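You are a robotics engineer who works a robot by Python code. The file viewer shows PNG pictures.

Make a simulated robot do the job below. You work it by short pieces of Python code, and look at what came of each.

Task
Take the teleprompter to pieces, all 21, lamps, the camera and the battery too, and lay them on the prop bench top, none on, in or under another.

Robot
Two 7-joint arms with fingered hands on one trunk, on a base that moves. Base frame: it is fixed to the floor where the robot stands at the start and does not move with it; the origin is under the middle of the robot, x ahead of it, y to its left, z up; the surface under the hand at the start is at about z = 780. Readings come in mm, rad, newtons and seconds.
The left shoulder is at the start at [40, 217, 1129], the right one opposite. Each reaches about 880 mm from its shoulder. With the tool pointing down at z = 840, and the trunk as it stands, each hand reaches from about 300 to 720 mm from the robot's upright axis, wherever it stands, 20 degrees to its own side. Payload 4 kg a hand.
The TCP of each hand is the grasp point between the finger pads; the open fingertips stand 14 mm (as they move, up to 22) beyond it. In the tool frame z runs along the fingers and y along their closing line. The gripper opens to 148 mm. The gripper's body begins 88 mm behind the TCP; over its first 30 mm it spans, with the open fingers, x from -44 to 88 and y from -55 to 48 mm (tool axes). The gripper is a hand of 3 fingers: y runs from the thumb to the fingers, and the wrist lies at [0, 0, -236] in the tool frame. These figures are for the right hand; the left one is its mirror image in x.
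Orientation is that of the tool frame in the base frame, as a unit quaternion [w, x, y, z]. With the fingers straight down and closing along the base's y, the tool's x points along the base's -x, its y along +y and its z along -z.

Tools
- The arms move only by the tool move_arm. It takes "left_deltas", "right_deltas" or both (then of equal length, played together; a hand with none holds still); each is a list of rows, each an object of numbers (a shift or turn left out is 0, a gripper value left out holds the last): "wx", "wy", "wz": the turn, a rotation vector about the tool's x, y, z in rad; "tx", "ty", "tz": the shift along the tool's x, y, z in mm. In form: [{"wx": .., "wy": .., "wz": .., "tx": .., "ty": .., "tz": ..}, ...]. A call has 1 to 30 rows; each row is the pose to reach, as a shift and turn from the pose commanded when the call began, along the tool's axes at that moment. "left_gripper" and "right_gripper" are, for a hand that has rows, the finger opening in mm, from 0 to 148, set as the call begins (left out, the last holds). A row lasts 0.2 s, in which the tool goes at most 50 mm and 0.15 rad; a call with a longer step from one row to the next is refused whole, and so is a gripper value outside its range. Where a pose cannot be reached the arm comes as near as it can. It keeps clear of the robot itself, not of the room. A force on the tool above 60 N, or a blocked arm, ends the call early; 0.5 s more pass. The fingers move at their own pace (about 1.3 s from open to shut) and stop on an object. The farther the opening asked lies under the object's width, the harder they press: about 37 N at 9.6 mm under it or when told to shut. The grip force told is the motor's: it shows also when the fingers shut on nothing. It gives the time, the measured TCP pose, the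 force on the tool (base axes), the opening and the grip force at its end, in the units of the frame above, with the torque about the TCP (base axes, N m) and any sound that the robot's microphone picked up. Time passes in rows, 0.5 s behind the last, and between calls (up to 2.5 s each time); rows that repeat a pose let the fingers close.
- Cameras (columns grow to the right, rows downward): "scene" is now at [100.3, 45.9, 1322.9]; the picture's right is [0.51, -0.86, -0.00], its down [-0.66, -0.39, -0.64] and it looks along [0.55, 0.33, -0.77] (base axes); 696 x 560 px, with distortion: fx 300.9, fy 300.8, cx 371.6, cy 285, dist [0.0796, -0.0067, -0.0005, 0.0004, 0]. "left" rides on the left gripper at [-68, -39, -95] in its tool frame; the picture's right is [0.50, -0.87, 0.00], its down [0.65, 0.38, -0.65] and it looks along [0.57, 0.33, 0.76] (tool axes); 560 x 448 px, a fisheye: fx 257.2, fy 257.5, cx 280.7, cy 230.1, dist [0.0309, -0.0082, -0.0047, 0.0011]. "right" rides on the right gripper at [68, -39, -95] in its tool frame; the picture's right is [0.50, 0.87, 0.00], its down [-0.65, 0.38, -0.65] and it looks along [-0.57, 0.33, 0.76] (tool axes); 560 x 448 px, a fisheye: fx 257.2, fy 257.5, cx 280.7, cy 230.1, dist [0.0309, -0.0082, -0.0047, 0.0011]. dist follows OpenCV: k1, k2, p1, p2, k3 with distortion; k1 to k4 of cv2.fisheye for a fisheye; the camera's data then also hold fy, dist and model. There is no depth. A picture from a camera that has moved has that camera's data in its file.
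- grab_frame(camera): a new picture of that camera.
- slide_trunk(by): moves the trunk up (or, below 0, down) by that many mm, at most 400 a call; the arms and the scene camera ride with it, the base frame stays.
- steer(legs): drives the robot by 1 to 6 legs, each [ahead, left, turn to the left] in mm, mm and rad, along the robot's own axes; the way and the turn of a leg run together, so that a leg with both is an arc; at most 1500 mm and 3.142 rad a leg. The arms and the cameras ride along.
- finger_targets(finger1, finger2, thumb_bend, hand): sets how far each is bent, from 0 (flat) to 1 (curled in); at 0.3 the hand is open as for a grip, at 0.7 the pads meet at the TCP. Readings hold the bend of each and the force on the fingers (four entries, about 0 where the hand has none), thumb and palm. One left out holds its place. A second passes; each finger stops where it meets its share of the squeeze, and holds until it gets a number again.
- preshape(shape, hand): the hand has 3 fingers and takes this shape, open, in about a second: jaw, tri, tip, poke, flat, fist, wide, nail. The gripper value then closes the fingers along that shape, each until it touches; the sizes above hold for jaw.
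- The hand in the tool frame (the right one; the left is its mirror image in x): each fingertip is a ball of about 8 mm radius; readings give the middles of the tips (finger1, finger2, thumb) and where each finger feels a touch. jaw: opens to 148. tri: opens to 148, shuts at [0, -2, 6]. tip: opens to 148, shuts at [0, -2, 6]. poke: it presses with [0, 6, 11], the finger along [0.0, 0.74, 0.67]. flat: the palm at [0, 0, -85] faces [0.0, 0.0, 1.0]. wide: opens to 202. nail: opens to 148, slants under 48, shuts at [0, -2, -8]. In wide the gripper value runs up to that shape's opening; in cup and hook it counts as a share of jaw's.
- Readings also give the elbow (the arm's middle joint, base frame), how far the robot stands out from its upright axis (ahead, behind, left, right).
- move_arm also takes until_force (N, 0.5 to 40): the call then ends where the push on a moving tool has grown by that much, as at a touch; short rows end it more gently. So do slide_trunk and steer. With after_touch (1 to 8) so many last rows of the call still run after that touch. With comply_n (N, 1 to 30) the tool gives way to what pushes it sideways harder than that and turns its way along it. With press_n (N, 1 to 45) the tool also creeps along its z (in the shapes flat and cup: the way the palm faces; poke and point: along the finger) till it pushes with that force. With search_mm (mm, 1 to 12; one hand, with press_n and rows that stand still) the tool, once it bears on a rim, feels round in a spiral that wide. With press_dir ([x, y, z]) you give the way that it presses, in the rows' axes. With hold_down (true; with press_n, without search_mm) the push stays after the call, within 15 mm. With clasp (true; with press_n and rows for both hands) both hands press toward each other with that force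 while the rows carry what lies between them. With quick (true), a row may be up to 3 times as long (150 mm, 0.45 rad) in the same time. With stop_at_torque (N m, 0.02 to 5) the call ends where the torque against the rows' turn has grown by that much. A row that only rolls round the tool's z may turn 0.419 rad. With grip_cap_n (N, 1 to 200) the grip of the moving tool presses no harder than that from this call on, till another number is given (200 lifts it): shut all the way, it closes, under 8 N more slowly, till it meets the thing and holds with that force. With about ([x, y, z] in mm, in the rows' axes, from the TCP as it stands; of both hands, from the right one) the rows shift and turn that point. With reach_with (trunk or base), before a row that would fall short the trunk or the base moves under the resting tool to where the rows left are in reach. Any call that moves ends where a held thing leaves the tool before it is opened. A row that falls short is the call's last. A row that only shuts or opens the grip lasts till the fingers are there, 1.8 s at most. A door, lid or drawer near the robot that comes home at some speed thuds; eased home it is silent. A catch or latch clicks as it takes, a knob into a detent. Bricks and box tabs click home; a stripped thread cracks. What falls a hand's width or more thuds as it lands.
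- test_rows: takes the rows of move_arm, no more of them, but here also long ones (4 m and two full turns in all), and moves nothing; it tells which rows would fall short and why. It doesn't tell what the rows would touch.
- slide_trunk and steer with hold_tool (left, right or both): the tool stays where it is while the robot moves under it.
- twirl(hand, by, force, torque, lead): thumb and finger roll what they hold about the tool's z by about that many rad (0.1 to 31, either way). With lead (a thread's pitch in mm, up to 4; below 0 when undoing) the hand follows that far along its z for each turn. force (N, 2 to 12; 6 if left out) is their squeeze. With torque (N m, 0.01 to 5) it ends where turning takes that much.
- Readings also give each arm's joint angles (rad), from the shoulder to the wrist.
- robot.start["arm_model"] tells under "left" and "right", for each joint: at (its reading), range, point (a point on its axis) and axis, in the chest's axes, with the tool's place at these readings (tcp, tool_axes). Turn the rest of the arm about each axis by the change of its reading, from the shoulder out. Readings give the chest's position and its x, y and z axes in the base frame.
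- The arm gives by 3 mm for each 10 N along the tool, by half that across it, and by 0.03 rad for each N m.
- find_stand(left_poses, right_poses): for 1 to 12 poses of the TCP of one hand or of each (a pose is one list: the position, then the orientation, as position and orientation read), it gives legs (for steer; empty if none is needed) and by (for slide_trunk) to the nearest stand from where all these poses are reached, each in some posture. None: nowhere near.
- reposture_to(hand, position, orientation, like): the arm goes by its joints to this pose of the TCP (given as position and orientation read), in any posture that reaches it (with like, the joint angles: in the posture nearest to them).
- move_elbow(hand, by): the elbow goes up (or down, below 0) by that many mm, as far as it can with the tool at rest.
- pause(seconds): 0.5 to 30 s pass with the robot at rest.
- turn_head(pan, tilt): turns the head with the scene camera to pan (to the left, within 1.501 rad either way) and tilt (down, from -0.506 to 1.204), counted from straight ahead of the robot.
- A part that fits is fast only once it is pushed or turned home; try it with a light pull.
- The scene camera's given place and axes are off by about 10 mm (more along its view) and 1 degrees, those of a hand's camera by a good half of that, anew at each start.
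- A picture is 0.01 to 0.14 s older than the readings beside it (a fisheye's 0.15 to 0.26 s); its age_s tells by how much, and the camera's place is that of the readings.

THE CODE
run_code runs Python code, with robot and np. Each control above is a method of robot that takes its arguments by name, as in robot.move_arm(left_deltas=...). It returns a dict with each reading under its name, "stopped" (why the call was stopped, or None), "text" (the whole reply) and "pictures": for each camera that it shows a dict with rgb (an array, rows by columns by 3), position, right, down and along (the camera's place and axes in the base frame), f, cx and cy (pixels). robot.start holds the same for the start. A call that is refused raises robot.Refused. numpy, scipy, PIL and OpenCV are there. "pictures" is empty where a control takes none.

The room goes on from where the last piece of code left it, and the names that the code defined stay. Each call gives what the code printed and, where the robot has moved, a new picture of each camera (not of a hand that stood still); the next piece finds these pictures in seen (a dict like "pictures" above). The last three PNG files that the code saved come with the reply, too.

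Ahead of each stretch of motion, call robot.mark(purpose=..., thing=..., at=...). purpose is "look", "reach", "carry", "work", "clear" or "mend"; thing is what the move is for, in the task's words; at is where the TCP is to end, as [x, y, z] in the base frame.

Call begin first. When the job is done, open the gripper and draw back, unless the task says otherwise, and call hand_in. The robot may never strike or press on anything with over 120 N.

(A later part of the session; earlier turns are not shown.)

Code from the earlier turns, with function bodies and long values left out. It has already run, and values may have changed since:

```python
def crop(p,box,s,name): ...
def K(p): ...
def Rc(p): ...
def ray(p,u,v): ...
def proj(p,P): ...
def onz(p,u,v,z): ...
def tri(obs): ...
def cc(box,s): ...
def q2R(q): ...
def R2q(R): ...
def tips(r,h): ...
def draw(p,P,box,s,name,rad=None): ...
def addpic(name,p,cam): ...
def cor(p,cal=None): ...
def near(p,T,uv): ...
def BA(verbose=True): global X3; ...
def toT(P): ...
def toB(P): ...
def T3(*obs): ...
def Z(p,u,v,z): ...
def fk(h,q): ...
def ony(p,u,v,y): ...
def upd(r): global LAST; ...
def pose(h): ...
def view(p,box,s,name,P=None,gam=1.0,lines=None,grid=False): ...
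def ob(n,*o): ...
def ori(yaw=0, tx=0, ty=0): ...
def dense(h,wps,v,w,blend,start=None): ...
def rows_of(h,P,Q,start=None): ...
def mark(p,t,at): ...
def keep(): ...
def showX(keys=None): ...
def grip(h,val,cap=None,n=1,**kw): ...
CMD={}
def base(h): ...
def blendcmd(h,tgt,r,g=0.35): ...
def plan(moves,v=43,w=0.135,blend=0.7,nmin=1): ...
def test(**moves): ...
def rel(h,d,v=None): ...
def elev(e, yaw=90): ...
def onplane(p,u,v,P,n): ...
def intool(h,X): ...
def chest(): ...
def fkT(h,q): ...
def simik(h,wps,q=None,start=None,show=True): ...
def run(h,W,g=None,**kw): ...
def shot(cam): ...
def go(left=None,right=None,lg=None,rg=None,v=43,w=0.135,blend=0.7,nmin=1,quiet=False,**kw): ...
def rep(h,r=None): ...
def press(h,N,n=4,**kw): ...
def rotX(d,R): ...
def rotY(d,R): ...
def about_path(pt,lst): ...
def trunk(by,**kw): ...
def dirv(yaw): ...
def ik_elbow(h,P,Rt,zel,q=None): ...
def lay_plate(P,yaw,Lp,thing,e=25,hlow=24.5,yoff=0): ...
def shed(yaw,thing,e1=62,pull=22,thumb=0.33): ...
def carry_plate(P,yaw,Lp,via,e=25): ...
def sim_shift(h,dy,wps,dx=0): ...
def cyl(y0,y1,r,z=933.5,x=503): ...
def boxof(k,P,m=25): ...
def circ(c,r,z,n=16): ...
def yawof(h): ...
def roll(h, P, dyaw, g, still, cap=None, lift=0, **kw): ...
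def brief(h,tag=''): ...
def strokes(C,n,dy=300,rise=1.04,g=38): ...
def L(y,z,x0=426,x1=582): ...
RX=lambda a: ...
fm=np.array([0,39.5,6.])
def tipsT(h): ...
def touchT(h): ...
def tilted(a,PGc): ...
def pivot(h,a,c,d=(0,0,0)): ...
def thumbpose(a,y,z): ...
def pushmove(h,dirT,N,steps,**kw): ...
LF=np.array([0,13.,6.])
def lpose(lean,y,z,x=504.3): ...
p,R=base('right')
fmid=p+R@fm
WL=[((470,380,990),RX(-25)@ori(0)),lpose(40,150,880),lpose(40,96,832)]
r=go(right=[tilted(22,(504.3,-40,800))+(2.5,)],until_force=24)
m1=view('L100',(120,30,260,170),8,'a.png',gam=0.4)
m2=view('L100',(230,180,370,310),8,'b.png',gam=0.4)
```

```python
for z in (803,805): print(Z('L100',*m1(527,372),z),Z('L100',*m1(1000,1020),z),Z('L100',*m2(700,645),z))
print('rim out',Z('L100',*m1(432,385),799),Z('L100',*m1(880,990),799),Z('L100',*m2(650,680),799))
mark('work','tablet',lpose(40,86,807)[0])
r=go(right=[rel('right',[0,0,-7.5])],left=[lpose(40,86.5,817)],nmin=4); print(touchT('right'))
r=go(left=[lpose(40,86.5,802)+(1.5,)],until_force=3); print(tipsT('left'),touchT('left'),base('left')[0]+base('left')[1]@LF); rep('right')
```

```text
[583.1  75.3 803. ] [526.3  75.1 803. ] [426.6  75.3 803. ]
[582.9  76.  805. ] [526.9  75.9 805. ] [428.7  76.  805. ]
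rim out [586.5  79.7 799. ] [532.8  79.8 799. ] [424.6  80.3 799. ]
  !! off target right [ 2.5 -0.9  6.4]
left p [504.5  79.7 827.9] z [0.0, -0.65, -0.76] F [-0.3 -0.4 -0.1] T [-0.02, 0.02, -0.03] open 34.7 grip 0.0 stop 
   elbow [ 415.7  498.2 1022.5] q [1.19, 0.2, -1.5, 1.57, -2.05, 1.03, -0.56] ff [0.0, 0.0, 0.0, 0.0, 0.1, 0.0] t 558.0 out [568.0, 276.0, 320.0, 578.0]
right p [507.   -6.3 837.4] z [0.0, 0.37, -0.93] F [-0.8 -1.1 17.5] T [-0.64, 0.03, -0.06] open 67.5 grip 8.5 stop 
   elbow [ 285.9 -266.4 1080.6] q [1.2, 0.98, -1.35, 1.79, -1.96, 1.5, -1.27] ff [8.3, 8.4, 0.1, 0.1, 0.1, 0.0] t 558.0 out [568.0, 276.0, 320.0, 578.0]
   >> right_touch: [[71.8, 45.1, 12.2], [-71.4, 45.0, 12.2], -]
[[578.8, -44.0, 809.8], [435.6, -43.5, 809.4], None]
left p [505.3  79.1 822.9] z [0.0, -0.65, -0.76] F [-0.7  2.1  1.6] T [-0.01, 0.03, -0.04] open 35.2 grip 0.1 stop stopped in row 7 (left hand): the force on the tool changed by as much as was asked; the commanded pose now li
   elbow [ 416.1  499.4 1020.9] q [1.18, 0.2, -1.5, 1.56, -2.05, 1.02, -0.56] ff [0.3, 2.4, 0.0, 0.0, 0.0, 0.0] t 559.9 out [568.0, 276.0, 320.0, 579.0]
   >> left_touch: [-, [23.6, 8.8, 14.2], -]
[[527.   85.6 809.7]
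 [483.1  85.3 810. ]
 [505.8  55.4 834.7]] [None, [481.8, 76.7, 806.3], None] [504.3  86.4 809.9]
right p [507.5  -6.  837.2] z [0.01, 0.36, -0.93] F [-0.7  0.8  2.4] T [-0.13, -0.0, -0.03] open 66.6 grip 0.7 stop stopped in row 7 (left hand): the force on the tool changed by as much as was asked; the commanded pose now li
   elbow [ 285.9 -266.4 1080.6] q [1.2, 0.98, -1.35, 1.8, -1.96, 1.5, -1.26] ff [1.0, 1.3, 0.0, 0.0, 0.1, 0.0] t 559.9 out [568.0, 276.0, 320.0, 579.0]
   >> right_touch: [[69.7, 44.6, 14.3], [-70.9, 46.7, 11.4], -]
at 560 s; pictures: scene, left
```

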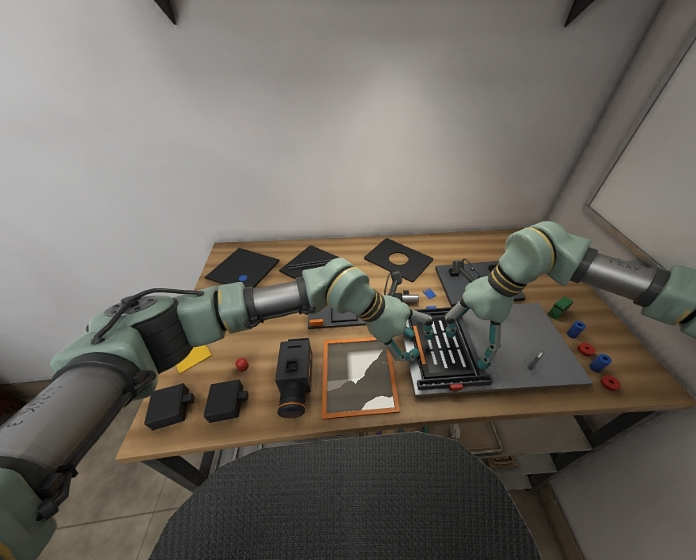

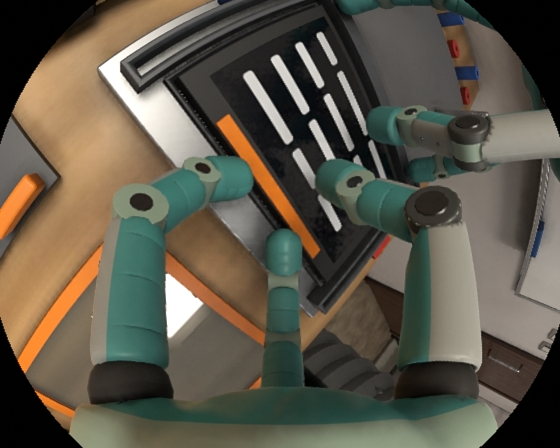

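```python
keep(); CMD['right']=pose('right')
r=go(left=[lpose(40,88,809.5)+(1.5,),lpose(40,88,802)+(1.5,)],until_force=5,blend=0.2); CMD['right']=pose('right')
print(tipsT('left'),touchT('left'),base('left')[0]+base('left')[1]@LF)
```

```text
pics 101 ['scene', 'right', 'left']
left p [504.5  82.6 820.5] z [0.0, -0.65, -0.76] F [-0.7  1.   1.9] T [0.03, 0.06, -0.04] open 35.3 grip 0.1 stop stopped in row 7 (left hand): the force on the tool changed by as much as was asked; the commanded pose now li
   elbow [ 414.3  499.6 1018.9] q [1.18, 0.21, -1.5, 1.56, -2.05, 1.02, -0.56] ff [0.1, 2.0, 0.1, 0.1, 0.0, 0.1] t 561.9 out [568.0, 276.0, 322.0, 579.0]
   >> left_touch: [-, [22.2, 12.3, 14.9], -]
[[526.2  89.  807.3]
 [482.3  88.7 807.6]
 [504.9  58.8 832.3]] [None, [482.3, 82.4, 801.1], None] [504.3  88.  807.5]
at 562 s; pictures: scene, left
```

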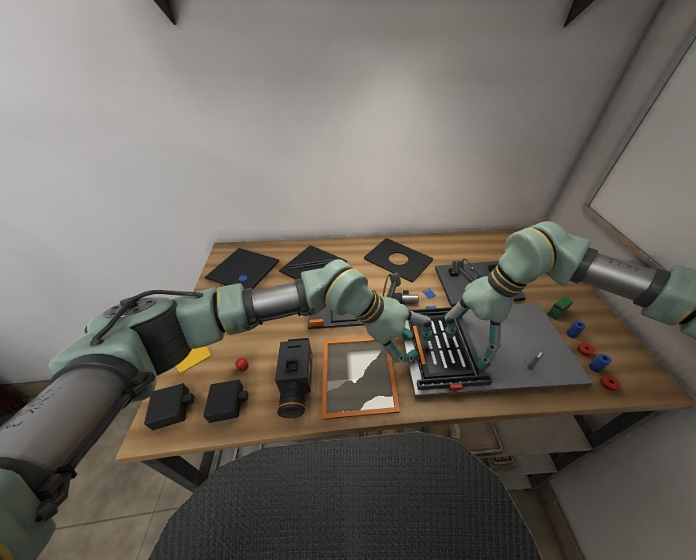

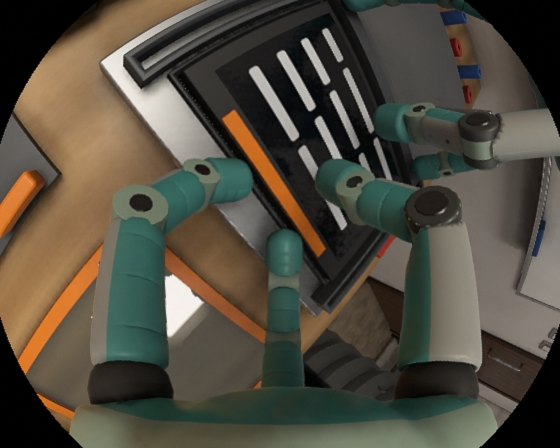

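```python
keep()
r=go(right=[rel('right',[0,0,-9])],nmin=3,quiet=True); CMDR=CMD['right']; rep('right')
r=go(left=[lpose(40,85,808.3),lpose(40,81.5,808.3)],nmin=5,blend=0.2); print(tipsT('left'),touchT('left')); rep('right')
```

```text
pics 102 ['scene', 'right', 'left']
  !! off target right [ 0.7 -1.3  8.2]
right p [507.8  -6.9 836.5] z [0.01, 0.35, -0.94] F [-1.9 -0.1 17.8] T [-0.7, 0.03, -0.08] open 65.2 grip 9.3 stop 
   elbow [ 284.9 -267.  1078.8] q [1.2, 0.98, -1.36, 1.79, -1.97, 1.5, -1.26] ff [9.1, 8.9, 0.1, 0.0, 0.0, 0.1] t 563.1 out [569.0, 276.0, 322.0, 576.0]
   >> right_touch: [[69.4, 44.0, 13.9], [-72.9, 45.1, 11.4], -]
left p [505.1  80.  823.2] z [0.01, -0.64, -0.77] F [-0.3  7.3  2. ] T [0.12, -0.01, 0.03] open 35.8 grip 0.1 stop 
   elbow [ 415.7  497.6 1021.4] q [1.19, 0.19, -1.5, 1.55, -2.05, 1.03, -0.56] ff [3.7, 3.8, 0.1, 0.1, 0.0, 0.0] t 564.8 out [569.0, 276.0, 318.0, 575.0]
   >> left_touch: [[-23.3, 10.4, 14.7], [22.4, 11.8, 14.6], -]
[[527.1  87.2 809.5]
 [481.3  87.2 809.2]
 [505.6  56.1 834.9]] [[528.4, 78.6, 805.4], [482.7, 79.6, 804.3], None]
right p [509.3  -5.6 837.2] z [0.01, 0.35, -0.94] F [-2.4 -1.  17.4] T [-0.66, 0.01, -0.03] open 66.2 grip 8.9 stop 
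   elbow [ 285.5 -265.3 1081.6] q [1.21, 0.98, -1.36, 1.79, -1.97, 1.5, -1.26] ff [9.4, 8.2, 0.0, 0.0, 0.0, 0.0] t 564.8 out [569.0, 276.0, 318.0, 575.0]
   >> right_touch: [[69.5, 44.4, 13.6], [-72.5, 45.6, 12.1], -]
at 565 s; pictures: scene
```

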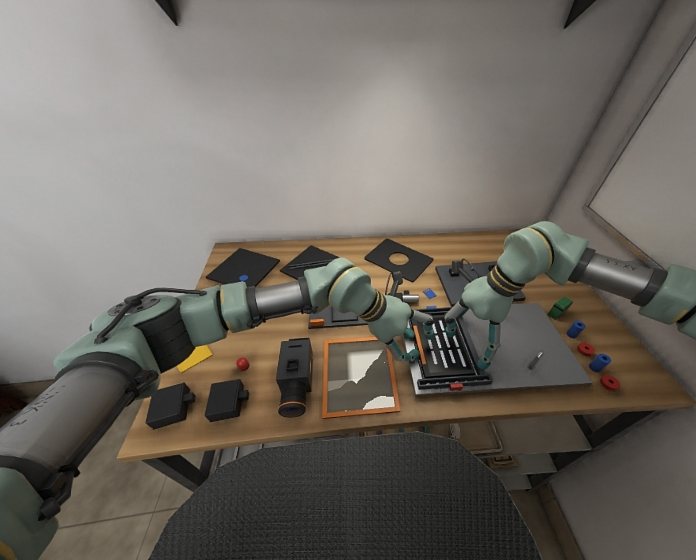

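```python
keep()
r=go(left=[lpose(40,75,808.0)],nmin=5); print(tipsT('left'),touchT('left')); rep('right')
if 12<toT(r['left_force'])[1]<35:
    r=go(left=[lpose(45,75,808.0),lpose(50,75,808.3)],nmin=7,blend=0.2); print(tipsT('left'),touchT('left')); rep('right')
```

```text
pics 103 ['scene', 'right', 'left']
  !! off target left [ 1.1 11.7  1.3]
left p [505.4  80.6 822.3] z [0.0, -0.64, -0.77] F [-1.8 17.1  2.8] T [0.36, 0.09, -0.13] open 35.9 grip 0.2 stop 
   elbow [ 413.5  494.5 1021.8] q [1.19, 0.18, -1.5, 1.54, -2.04, 1.03, -0.56] ff [7.0, 12.0, 0.1, 0.0, 0.0, 0.1] t 566.2 out [569.0, 276.0, 316.0, 573.0]
   >> left_touch: [[-22.6, 9.8, 14.5], [23.3, 11.8, 15.2], -]
[[527.3  87.9 808.6]
 [481.5  87.9 808.4]
 [506.   56.7 833.8]] [[528.0, 79.1, 804.9], [482.1, 79.9, 803.1], None]
right p [508.9  -4.6 836.4] z [0.01, 0.35, -0.94] F [-2.9 -1.4 16.2] T [-0.69, 0.05, -0.01] open 67.1 grip 8.4 stop 
   elbow [ 285.5 -265.3 1081.6] q [1.2, 0.98, -1.36, 1.78, -1.97, 1.5, -1.26] ff [8.3, 8.2, 0.1, 0.0, 0.1, 0.0] t 566.2 out [569.0, 276.0, 316.0, 573.0]
   >> right_touch: [[69.5, 45.5, 13.2], [-73.3, 47.4, 12.2], -]
  !! off target left [ 0.8 12.   0.4]
left p [505.1  83.2 822.5] z [-0.0, -0.75, -0.66] F [-3.2 20.2 -0.4] T [0.36, 0.1, -0.18] open 35.4 grip 0.0 stop 
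   elbow [396.9 513.2 989.9] q [1.09, 0.25, -1.42, 1.56, -1.96, 0.91, -0.67] ff [5.9, 14.1, 0.0, 0.0, 0.0, 0.1] t 567.9 out [569.0, 276.0, 346.0, 573.0]
   >> left_touch: [[-23.6, 8.7, 14.8], [23.9, 8.3, 14.7], -]
[[527.4  87.6 809.1]
 [483.1  87.3 809.2]
 [505.7  61.5 837.8]] [[528.6, 77.8, 806.0], [481.1, 77.6, 806.8], None]
right p [508.8  -4.3 836.4] z [0.01, 0.35, -0.94] F [-3.5 -1.  16.6] T [-0.69, 0.06, -0.01] open 67.2 grip 8.1 stop 
   elbow [ 285.5 -265.3 1081.6] q [1.21, 0.98, -1.36, 1.78, -1.97, 1.5, -1.26] ff [8.4, 8.0, 0.0, 0.1, 0.1, 0.0] t 567.9 out [569.0, 276.0, 346.0, 573.0]
   >> right_touch: [[69.8, 46.9, 13.5], [-73.3, 46.3, 11.5], -]
at 568 s; pictures: scene, left
```

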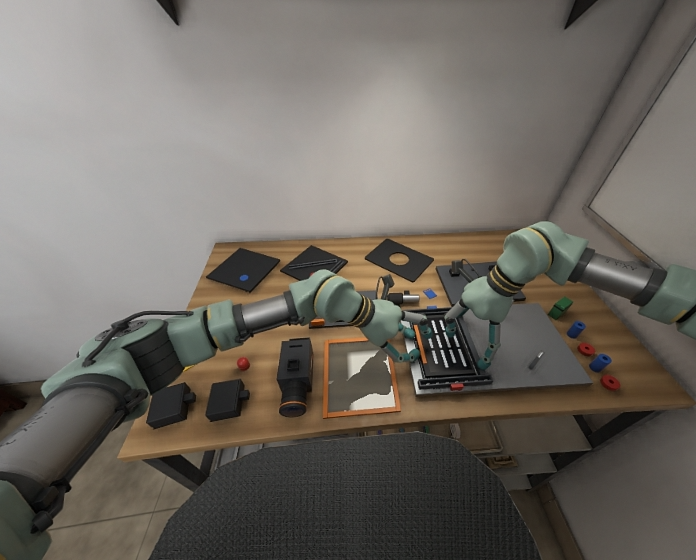

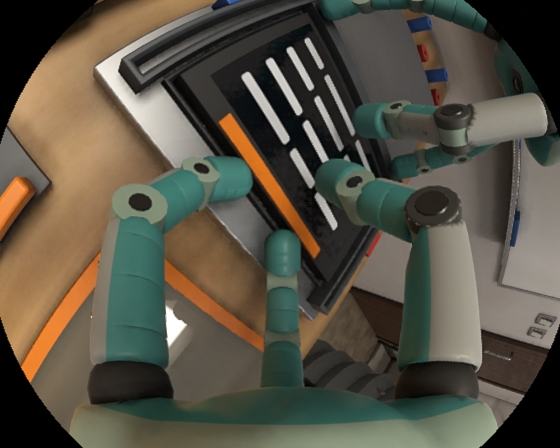

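```python
keep()
r=go(left=[lpose(52,74.8,811.3)],nmin=5); print(tipsT('left'),touchT('left')); rep('right')
addpic('Lx',r['pictures']['left'],'left')
m1=view('L104',(120,30,260,170),6,'a.png',gam=0.4)
m2=view('Lx',(120,30,260,170),6,'b.png',gam=0.4)
```

```text
pics 104 ['scene', 'right', 'left']
  !! off target left [ 1.  12.  -0.5]
left p [505.3  83.6 824.7] z [0.0, -0.78, -0.63] F [-2.3 21.8  1.4] T [0.39, 0.02, -0.08] open 34.9 grip 0.0 stop 
   elbow [390.7 521.5 985.5] q [1.06, 0.26, -1.41, 1.56, -1.94, 0.88, -0.69] ff [9.8, 12.5, 0.1, 0.1, 0.1, 0.0] t 569.1 out [569.0, 276.0, 351.0, 573.0]
   >> left_touch: [[-24.4, 7.3, 15.2], [24.6, 7.7, 15.2], -]
[[527.3  86.9 811. ]
 [482.1  87.2 810.6]
 [505.9  62.4 840.8]] [[529.8, 76.5, 809.5], [480.8, 76.5, 809.1], None]
right p [508.9  -4.1 836.4] z [0.01, 0.35, -0.94] F [-2.5 -1.  16.3] T [-0.66, 0.06, -0.09] open 67.2 grip 8.8 stop 
   elbow [ 285.5 -265.3 1081.6] q [1.2, 0.98, -1.36, 1.78, -1.97, 1.5, -1.26] ff [8.2, 8.0, 0.0, 0.0, 0.0, 0.0] t 569.1 out [569.0, 276.0, 351.0, 573.0]
   >> right_touch: [[70.1, 45.7, 12.5], [-73.0, 46.8, 11.2], -]
Traceback (most recent call last):
  File "code174", line 3, in <module>
    addpic('Lx',r['pictures']['left'],'left')
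                ~~~~~~~~~~~~~^^^^^^^^
KeyError: 'left'
at 569 s; pictures: scene
```

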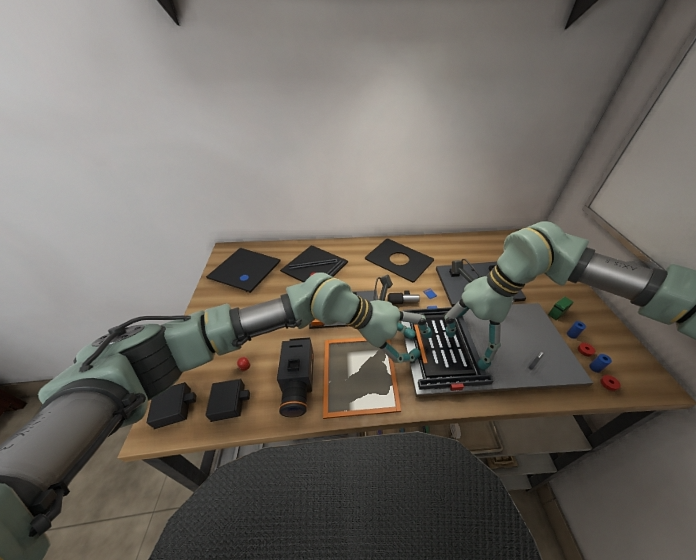

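```python
keep(); n=shot('left'); n2=shot('right'); print(n,n2)
m1=view('L103',(120,30,260,170),6,'a.png',gam=0.4)
m2=view(n,(120,30,260,170),6,'b.png',gam=0.4)
m3=view('S105',(390,295,505,400),8,'c.png',gam=0.5,lines=[L(77,803),L(-24.5,803)])
```

```text
pics 105 ['scene', 'right', 'left']
L105 R105
at 569 s; pictures: a.png, b.png, c.png
```

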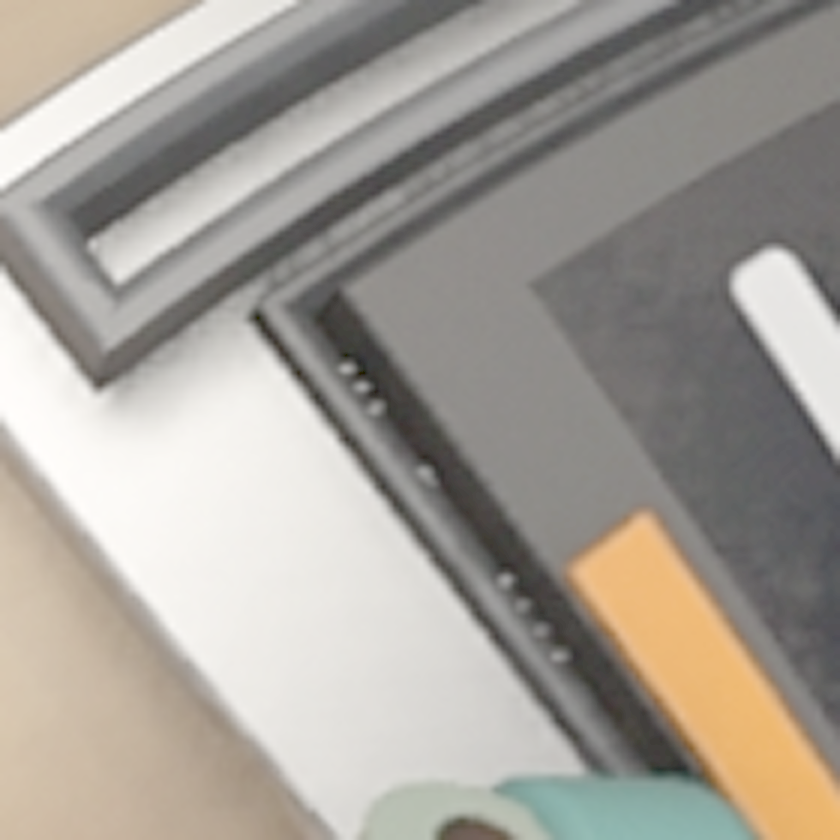

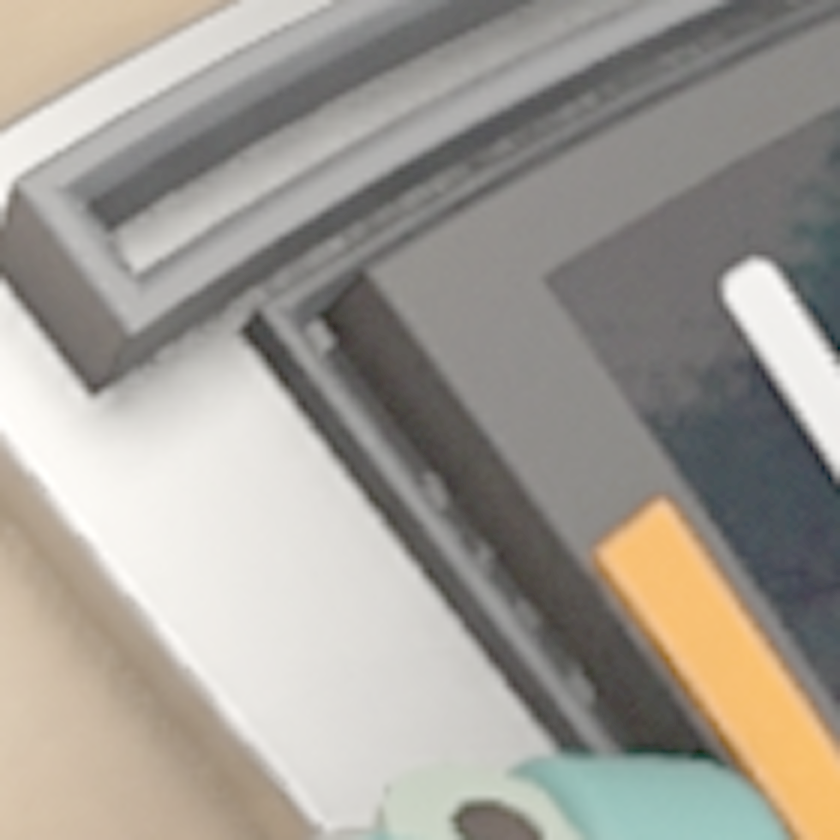

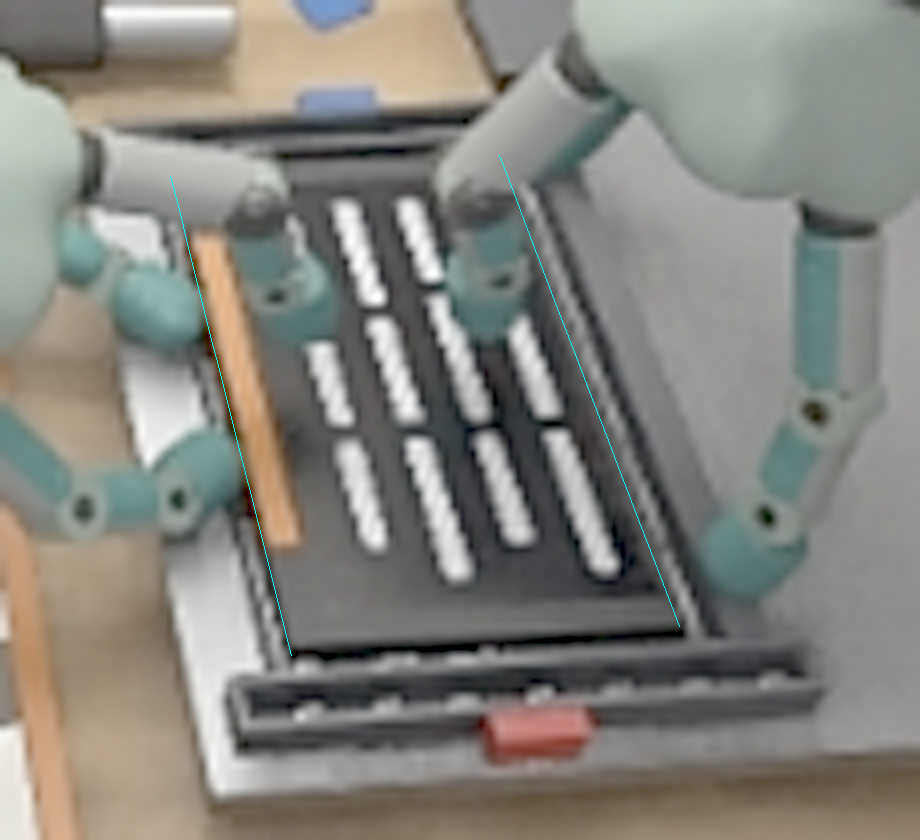

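```python
r=go(left=[lpose(52,75.5,815.5),lpose(52,76,820.5)],nmin=7,blend=0.2); print(tipsT('left'),touchT('left')); rep('right')
```

```text
!! off target left [ 2.  10.8  1. ]
left p [506.3  83.6 835.4] z [0.0, -0.78, -0.62] F [-1.7 17.5  2.5] T [0.25, -0.07, -0.1] open 34.1 grip 0.0 stop 
   elbow [397.5 525.8 988.7] q [1.08, 0.27, -1.4, 1.58, -1.94, 0.88, -0.67] ff [8.4, 10.0, 0.1, 0.0, 0.0, 0.0] t 571.2 out [569.0, 276.0, 352.0, 573.0]
   >> left_touch: [[-24.0, 6.0, 14.7], [24.1, 8.4, 15.4], -]
[[528.2  86.8 821.7]
 [482.9  86.5 822.1]
 [506.9  62.6 851.6]] [[530.3, 75.9, 821.5], [482.2, 76.7, 819.2], None]
right p [508.9  -4.4 836.4] z [0.01, 0.35, -0.94] F [-2.2 -1.4 15.9] T [-0.7, 0.08, -0.06] open 67.2 grip 7.9 stop 
   elbow [ 285.5 -265.3 1081.6] q [1.2, 0.98, -1.36, 1.78, -1.97, 1.5, -1.26] ff [8.3, 8.3, 0.0, 0.1, 0.0, 0.1] t 571.2 out [569.0, 276.0, 352.0, 573.0]
   >> right_touch: [[70.4, 46.1, 13.9], [-72.8, 47.0, 10.2], -]
at 571 s; pictures: scene, left
```

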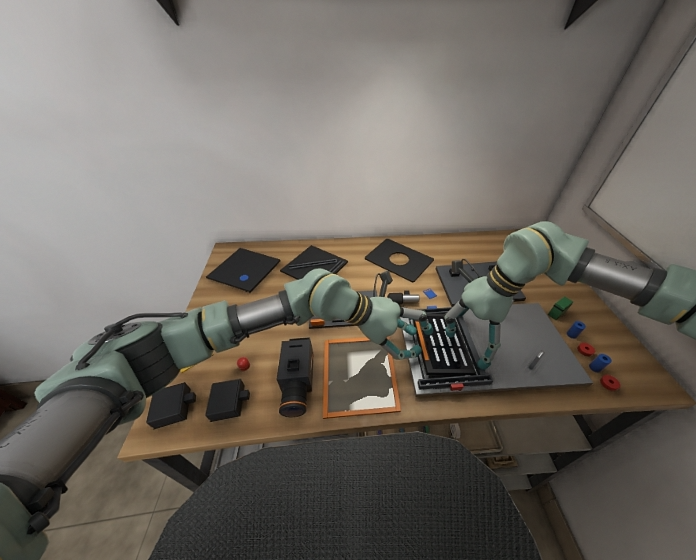

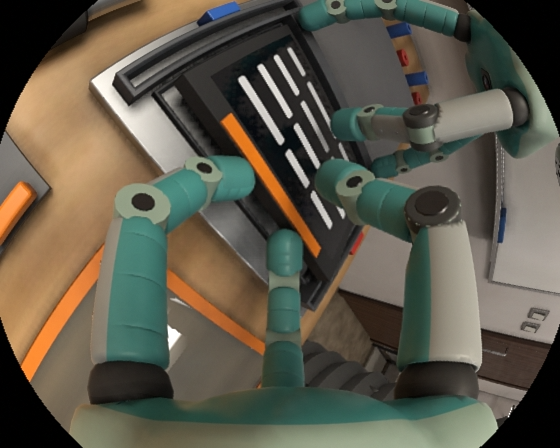

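```python
keep()
r=go(left=[lpose(52,76.8,826.5),lpose(52,76.6,832.5)],nmin=7,blend=0.2); print(tipsT('left'),touchT('left'))
Fl=toT(r['left_force'])
if Fl[1]>7:
    r=go(right=[tilted(22,(504.5,-39,822)),tilted(22,(504,-25.5,821)),tilted(22,(504,-25.5,805))+(3,)],blend=0.3,nmin=8); print(tipsT('right'),touchT('right')); rep('left'); print(touchT('left'))
```

```text
pics 106 ['scene', 'right', 'left']
left p [504.3  77.4 846.8] z [0.01, -0.78, -0.62] F [-0.2  8.8  0.8] T [0.18, 0.03, 0.15] open 35.7 grip 0.0 stop 
   elbow [396.4 522.3 994.5] q [1.09, 0.26, -1.39, 1.6, -1.96, 0.89, -0.63] ff [7.2, 1.1, 0.0, 0.1, 0.1, 0.1] t 573.3 out [569.0, 276.0, 349.0, 575.0]
   >> left_touch: [[-25.2, 13.5, 16.2], [19.8, 13.5, 15.3], -]
[[527.1  83.5 828.4]
 [482.6  81.2 833.9]
 [505.   56.4 863.1]] [[529.5, 73.3, 826.1], [484.5, 73.6, 826.7], None]
right p [503.2   8.5 837.9] z [0.0, 0.38, -0.93] F [0.4 0.2 0.6] T [-0.01, 0.01, 0.0] open 69.0 grip 0.1 stop stopped in row 4 (right hand): the held thing left the tool; the commanded pose is now the measured one
   elbow [ 289.6 -263.9 1077.8] q [1.2, 0.97, -1.35, 1.82, -1.96, 1.49, -1.22] ff [0.1, 0.0, 0.0, 0.0, 0.0, 0.1] t 574.5 out [566.0, 276.0, 346.0, 575.0]
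   >> stopped in row 4 (right hand): the held thing left the tool; the commanded pose is now the measured one
[[572.4 -26.8 817.4]
 [437.2 -25.9 817.5]
 [503.3  18.3 835.2]] []
left p [505.7  73.4 846.6] z [0.0, -0.79, -0.61] F [-0.7 -0.4  0.6] T [-0.01, 0.0, 0.0] open 34.6 grip 0.1 stop stopped in row 4 (right hand): the held thing left the tool; the commanded pose is now the measured one
   elbow [398.6 520.7 991.3] q [1.09, 0.26, -1.39, 1.6, -1.95, 0.89, -0.64] ff [0.1, 0.0, 0.1, 0.1, 0.0, 0.0] t 574.5 out [566.0, 276.0, 346.0, 575.0]
   >> stopped in row 4 (right hand): the held thing left the tool; the commanded pose is now the measured one
[]
at 575 s; pictures: scene, right, left
```

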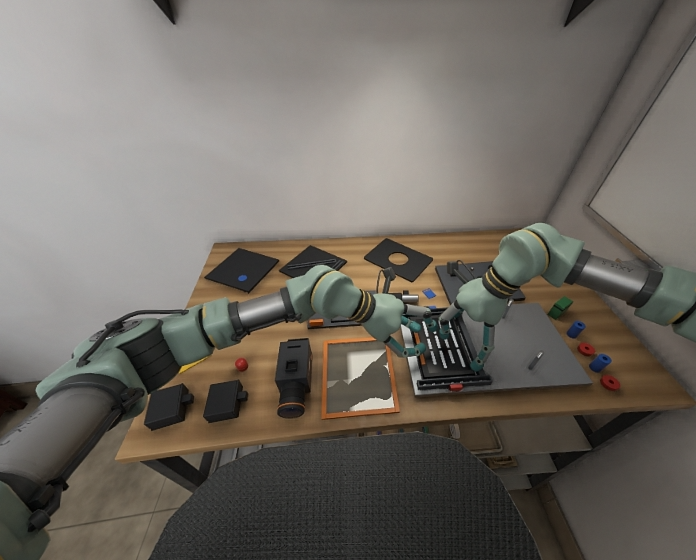

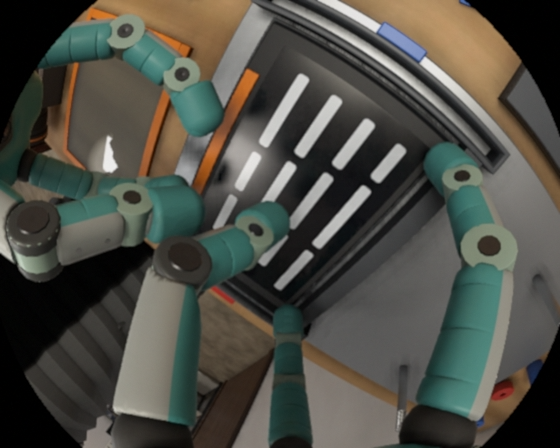

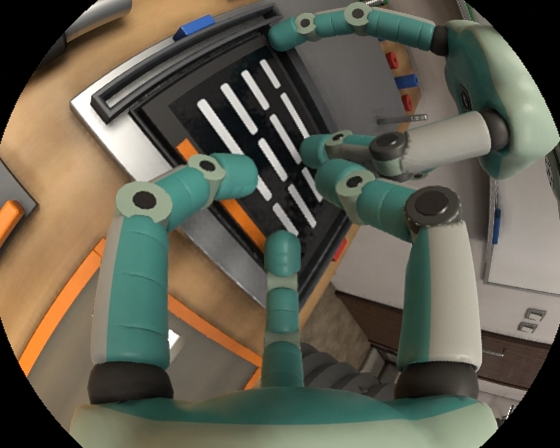

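```python
keep(); CMD['right']=pose('right'); CMD['left']=pose('left')
m1=view('S107',(380,280,520,400),8,'a.png',gam=0.6,lines=[L(76,803),L(-24.5,803)])
m2=view('L107',(280,100,560,300),4,'b.png',gam=0.7)
m3=view('R107',(0,140,320,340),3.5,'c.png',gam=0.7)
```

```text
pics 107 ['scene', 'right', 'left']
at 575 s; pictures: a.png, b.png, c.png
```

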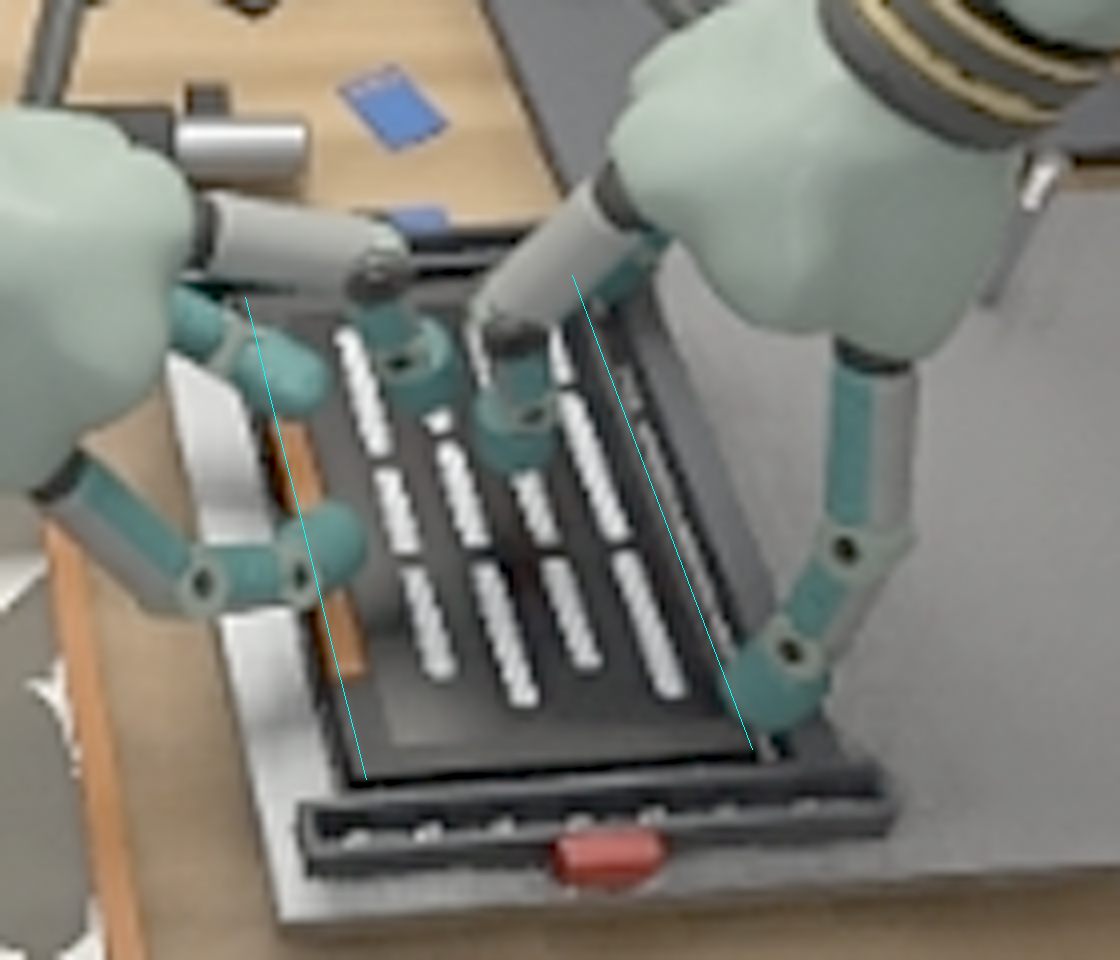

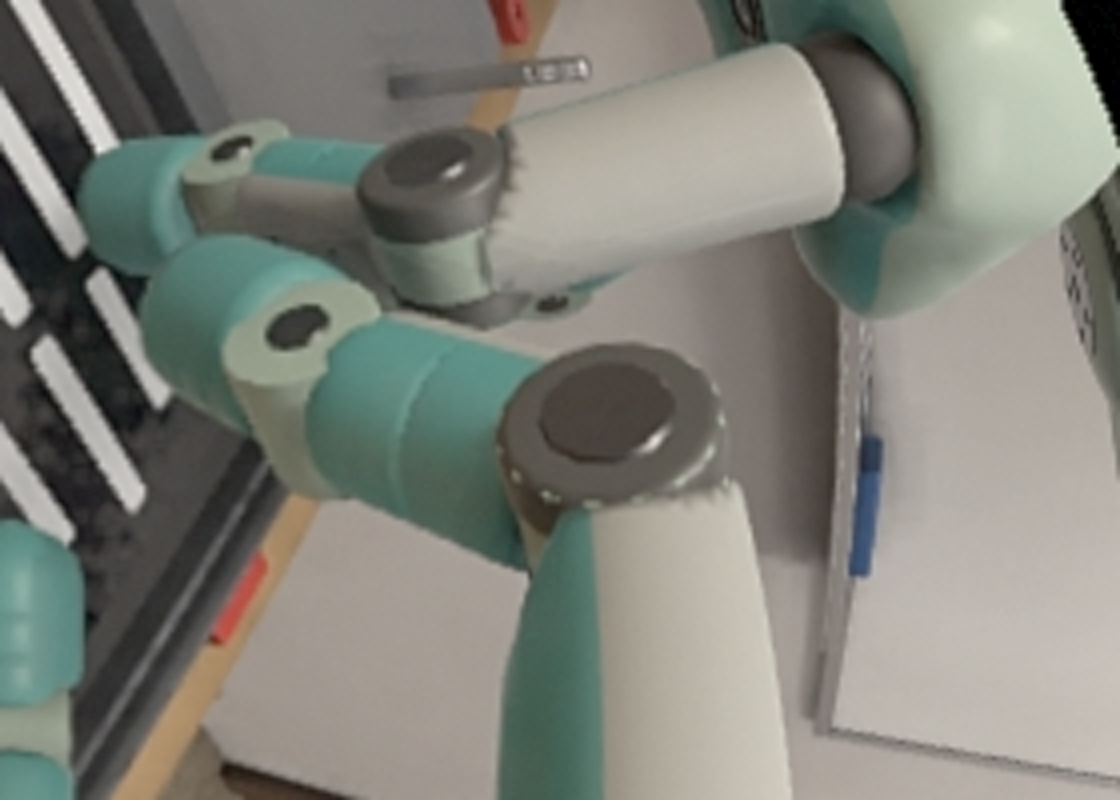

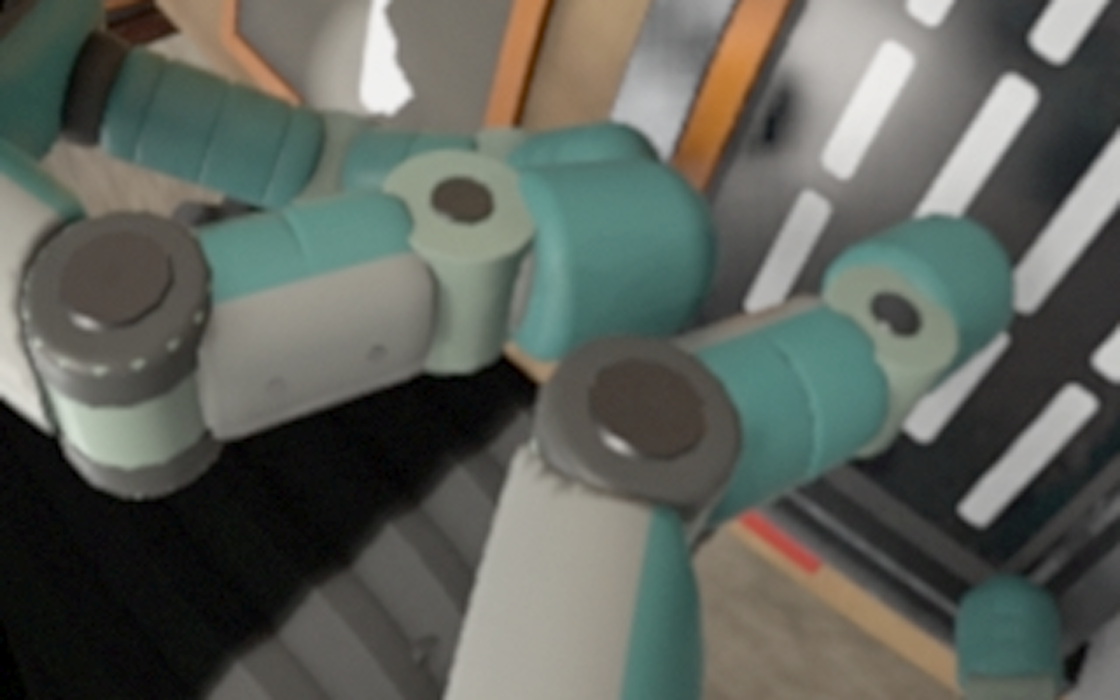

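```python
KR2=T3(('L107',*m2(430,165)),('R107',*m3(648,408))); KL2=T3(('L107',*m2(607,410)),('R107',*m3(115,280)))
KR1=T3(('L107',*m2(232,150)),('R107',*m3(895,313))); KL1=T3(('L107',*m2(297,327)),('R107',*m3(462,200)))
print(KR2,KR1,KL2,KL1)
def tl(h,P): p,R=pose(h); t=R.T@(P-p); t[0]=0; return t
TR=[np.array([0,-10.8,6]),tl('right',KR1[0]),tl('right',KR2[0]),np.array([0,-38,-95.])]; TLf=[np.array([0,-25.5,6]),tl('left',KL1[0]),tl('left',KL2[0]),np.array([0,-38,-95.])]
print(TR,TLf)
def chain(P,T): return np.vstack([np.linspace(P[0]+P[1]@a,P[0]+P[1]@b,10) for a,b in zip(T[:-1],T[1:])])
def clr(PL,PR): A=chain(PL,TLf); B=chain(PR,TR); return np.linalg.norm(A[:,None]-B[None],axis=2).min()
for lr in (14,18,22):
    print(lr,[round(clr(lpose(l,85,808),tilted(lr,(504.3,-25,813))),0) for l in (30,35,40,50)])
m1=view('L107',(90,0,400,320),3.4,'a.png',gam=0.45,lines=[L(75.5,804),L(-24.5,804),L(80,799),L(-33.5,806)])
m2=view('R107',(330,70,490,230),6,'b.png',gam=0.45,lines=[L(-24.5,804),L(-33.5,806)])
```

```text
(array([513.3,  33.3, 888.6]), [0.7, 0.7]) (array([512.5,  22.7, 856.2]), [0.6, 0.6]) (array([514.7,  71.6, 916.2]), [0.9, 0.9]) (array([513.6,  61.5, 883.9]), [0.7, 0.7])
[array([  0. , -10.8,   6. ]), array([  0. , -20.1, -11.6]), array([  0. , -42. , -37.7]), array([  0., -38., -95.])] [array([  0. , -25.5,   6. ]), array([  0. , -36.8, -13.5]), array([  0. , -56.1, -41.3]), array([  0., -38., -95.])]
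14 [np.float64(6.0), np.float64(12.0), np.float64(18.0), np.float64(28.0)]
18 [np.float64(10.0), np.float64(16.0), np.float64(23.0), np.float64(33.0)]
22 [np.float64(15.0), np.float64(21.0), np.float64(28.0), np.float64(38.0)]
at 575 s; pictures: a.png, b.png
```

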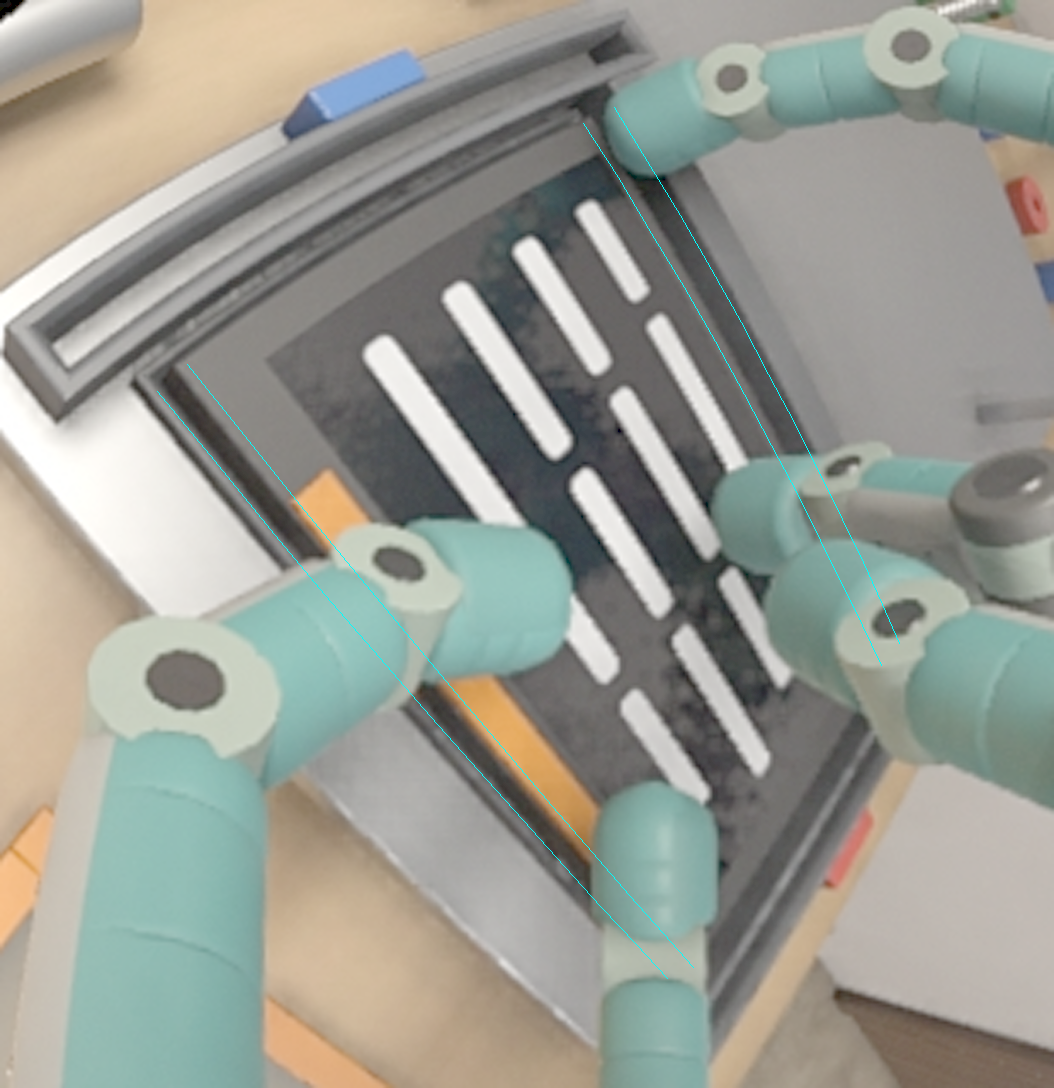

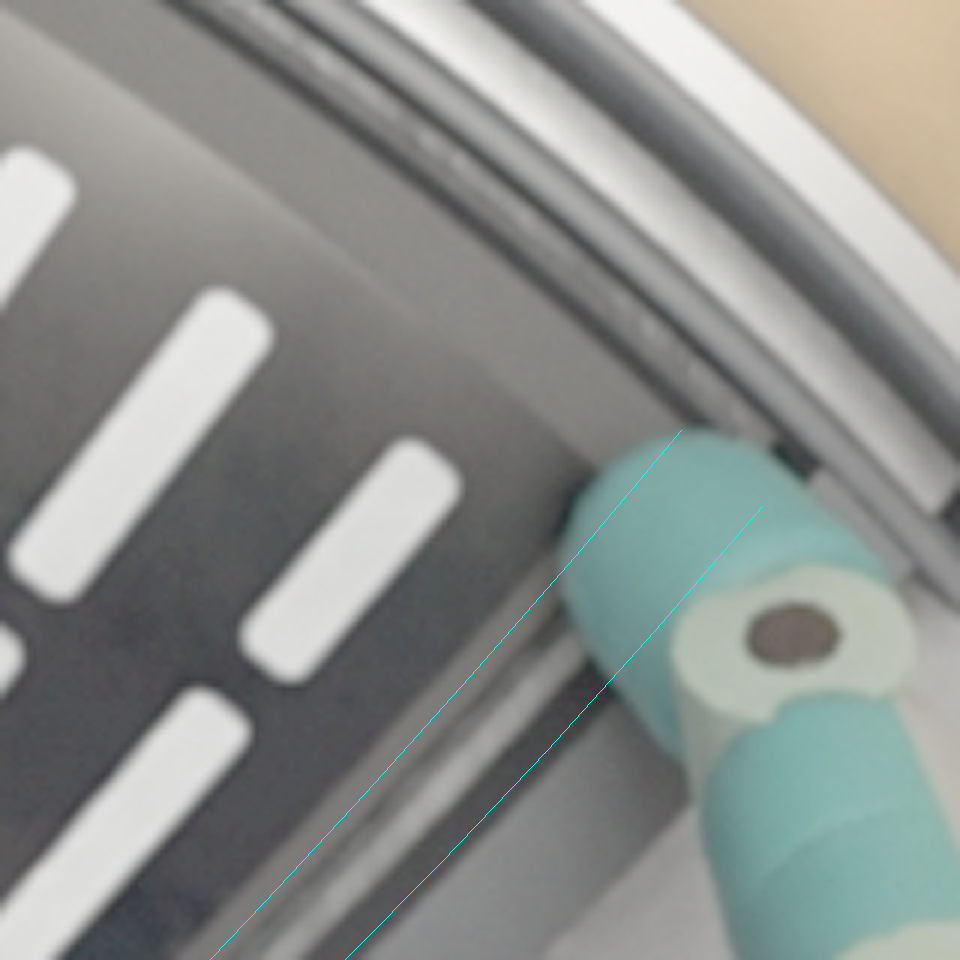

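```python
mark('mend','tablet',lpose(39,88,808)[0])
r=go(left=[lpose(46,88,826),lpose(39,88.5,813)],right=[tilted(23,(504.3,-24.8,817.5))],nmin=5,quiet=True)
r=go(right=[tilted(23,(504.3,-24.8,808))+(1.5,)],until_force=4); CMD['left']=pose('left'); print(tipsT('right'),touchT('right'))
RZ0=(base('right')[0]+base('right')[1]@fm); print('RZ0',RZ0)
r=go(left=[lpose(39,88.3,802)+(1.5,)],until_force=4.5); print(tipsT('left'),touchT('left'))
LZ0=base('left')[0]+base('left')[1]@LF; print('LZ0',LZ0); rep('right'); print(tipsT('right'),touchT('right'))
```

```text
right p [504.6   8.9 833.7] z [0.0, 0.38, -0.92] F [-0.2 -1.2  2.2] T [-0.05, 0.03, -0.02] open 69.0 grip 1.4 stop stopped in row 8 (right hand): the force on the tool changed by as much as was asked; the commanded pose now l
   elbow [ 290.4 -262.9 1072.6] q [1.18, 0.96, -1.35, 1.81, -1.96, 1.48, -1.23] ff [1.2, 0.8, 0.1, 0.0, 0.0, 0.0] t 578.9 out [567.0, 276.0, 318.0, 575.0]
   >> right_touch: [[70.1, 41.6, 12.5], [-69.5, 42.3, 13.5], -]
[[573.7 -26.4 812.8]
 [436.9 -23.9 812.2]
 [504.8  18.7 831.1]] [[574.5, -25.2, 806.2], [434.9, -24.7, 805.2], None]
RZ0 [504.5 -24.8 812.8]
left p [503.   82.1 819.9] z [0.0, -0.63, -0.78] F [0.3 2.3 1.1] T [0.03, 0.03, 0.01] open 35.4 grip 0.2 stop stopped in row 9 (left hand): the force on the tool changed by as much as was asked; the commanded pose now li
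   elbow [ 413.5  496.7 1026.3] q [1.2, 0.2, -1.52, 1.57, -2.06, 1.04, -0.54] ff [0.9, 0.7, 0.1, 0.0, 0.0, 0.0] t 581.3 out [567.0, 276.0, 317.0, 575.0]
   >> left_touch: [[-22.0, 10.7, 15.2], [22.4, 10.9, 14.3], -]
[[524.3  87.9 806.8]
 [481.1  88.3 806.6]
 [503.5  58.  831.1]] [[525.0, 81.0, 801.3], [480.6, 81.7, 801.9], None]
LZ0 [504.   89.  807.1]
right p [504.5   9.  833.8] z [0.0, 0.38, -0.92] F [-0.3 -0.   2.1] T [-0.05, -0.05, -0.02] open 69.0 grip 0.9 stop stopped in row 9 (left hand): the force on the tool changed by as much as was asked; the commanded pose now li
   elbow [ 290.4 -262.9 1072.6] q [1.18, 0.96, -1.34, 1.8, -1.96, 1.48, -1.23] ff [1.2, 0.9, 0.0, 0.1, 0.0, 0.1] t 581.3 out [567.0, 276.0, 317.0, 575.0]
   >> right_touch: [[71.8, 42.2, 12.9], [-70.0, 41.4, 12.9], -]
[[573.6 -26.3 812.9]
 [437.4 -25.3 813.3]
 [504.7  18.9 831.2]] [[576.1, -25.5, 805.7], [434.3, -23.9, 806.1], None]
at 581 s; pictures: scene, right, left
```

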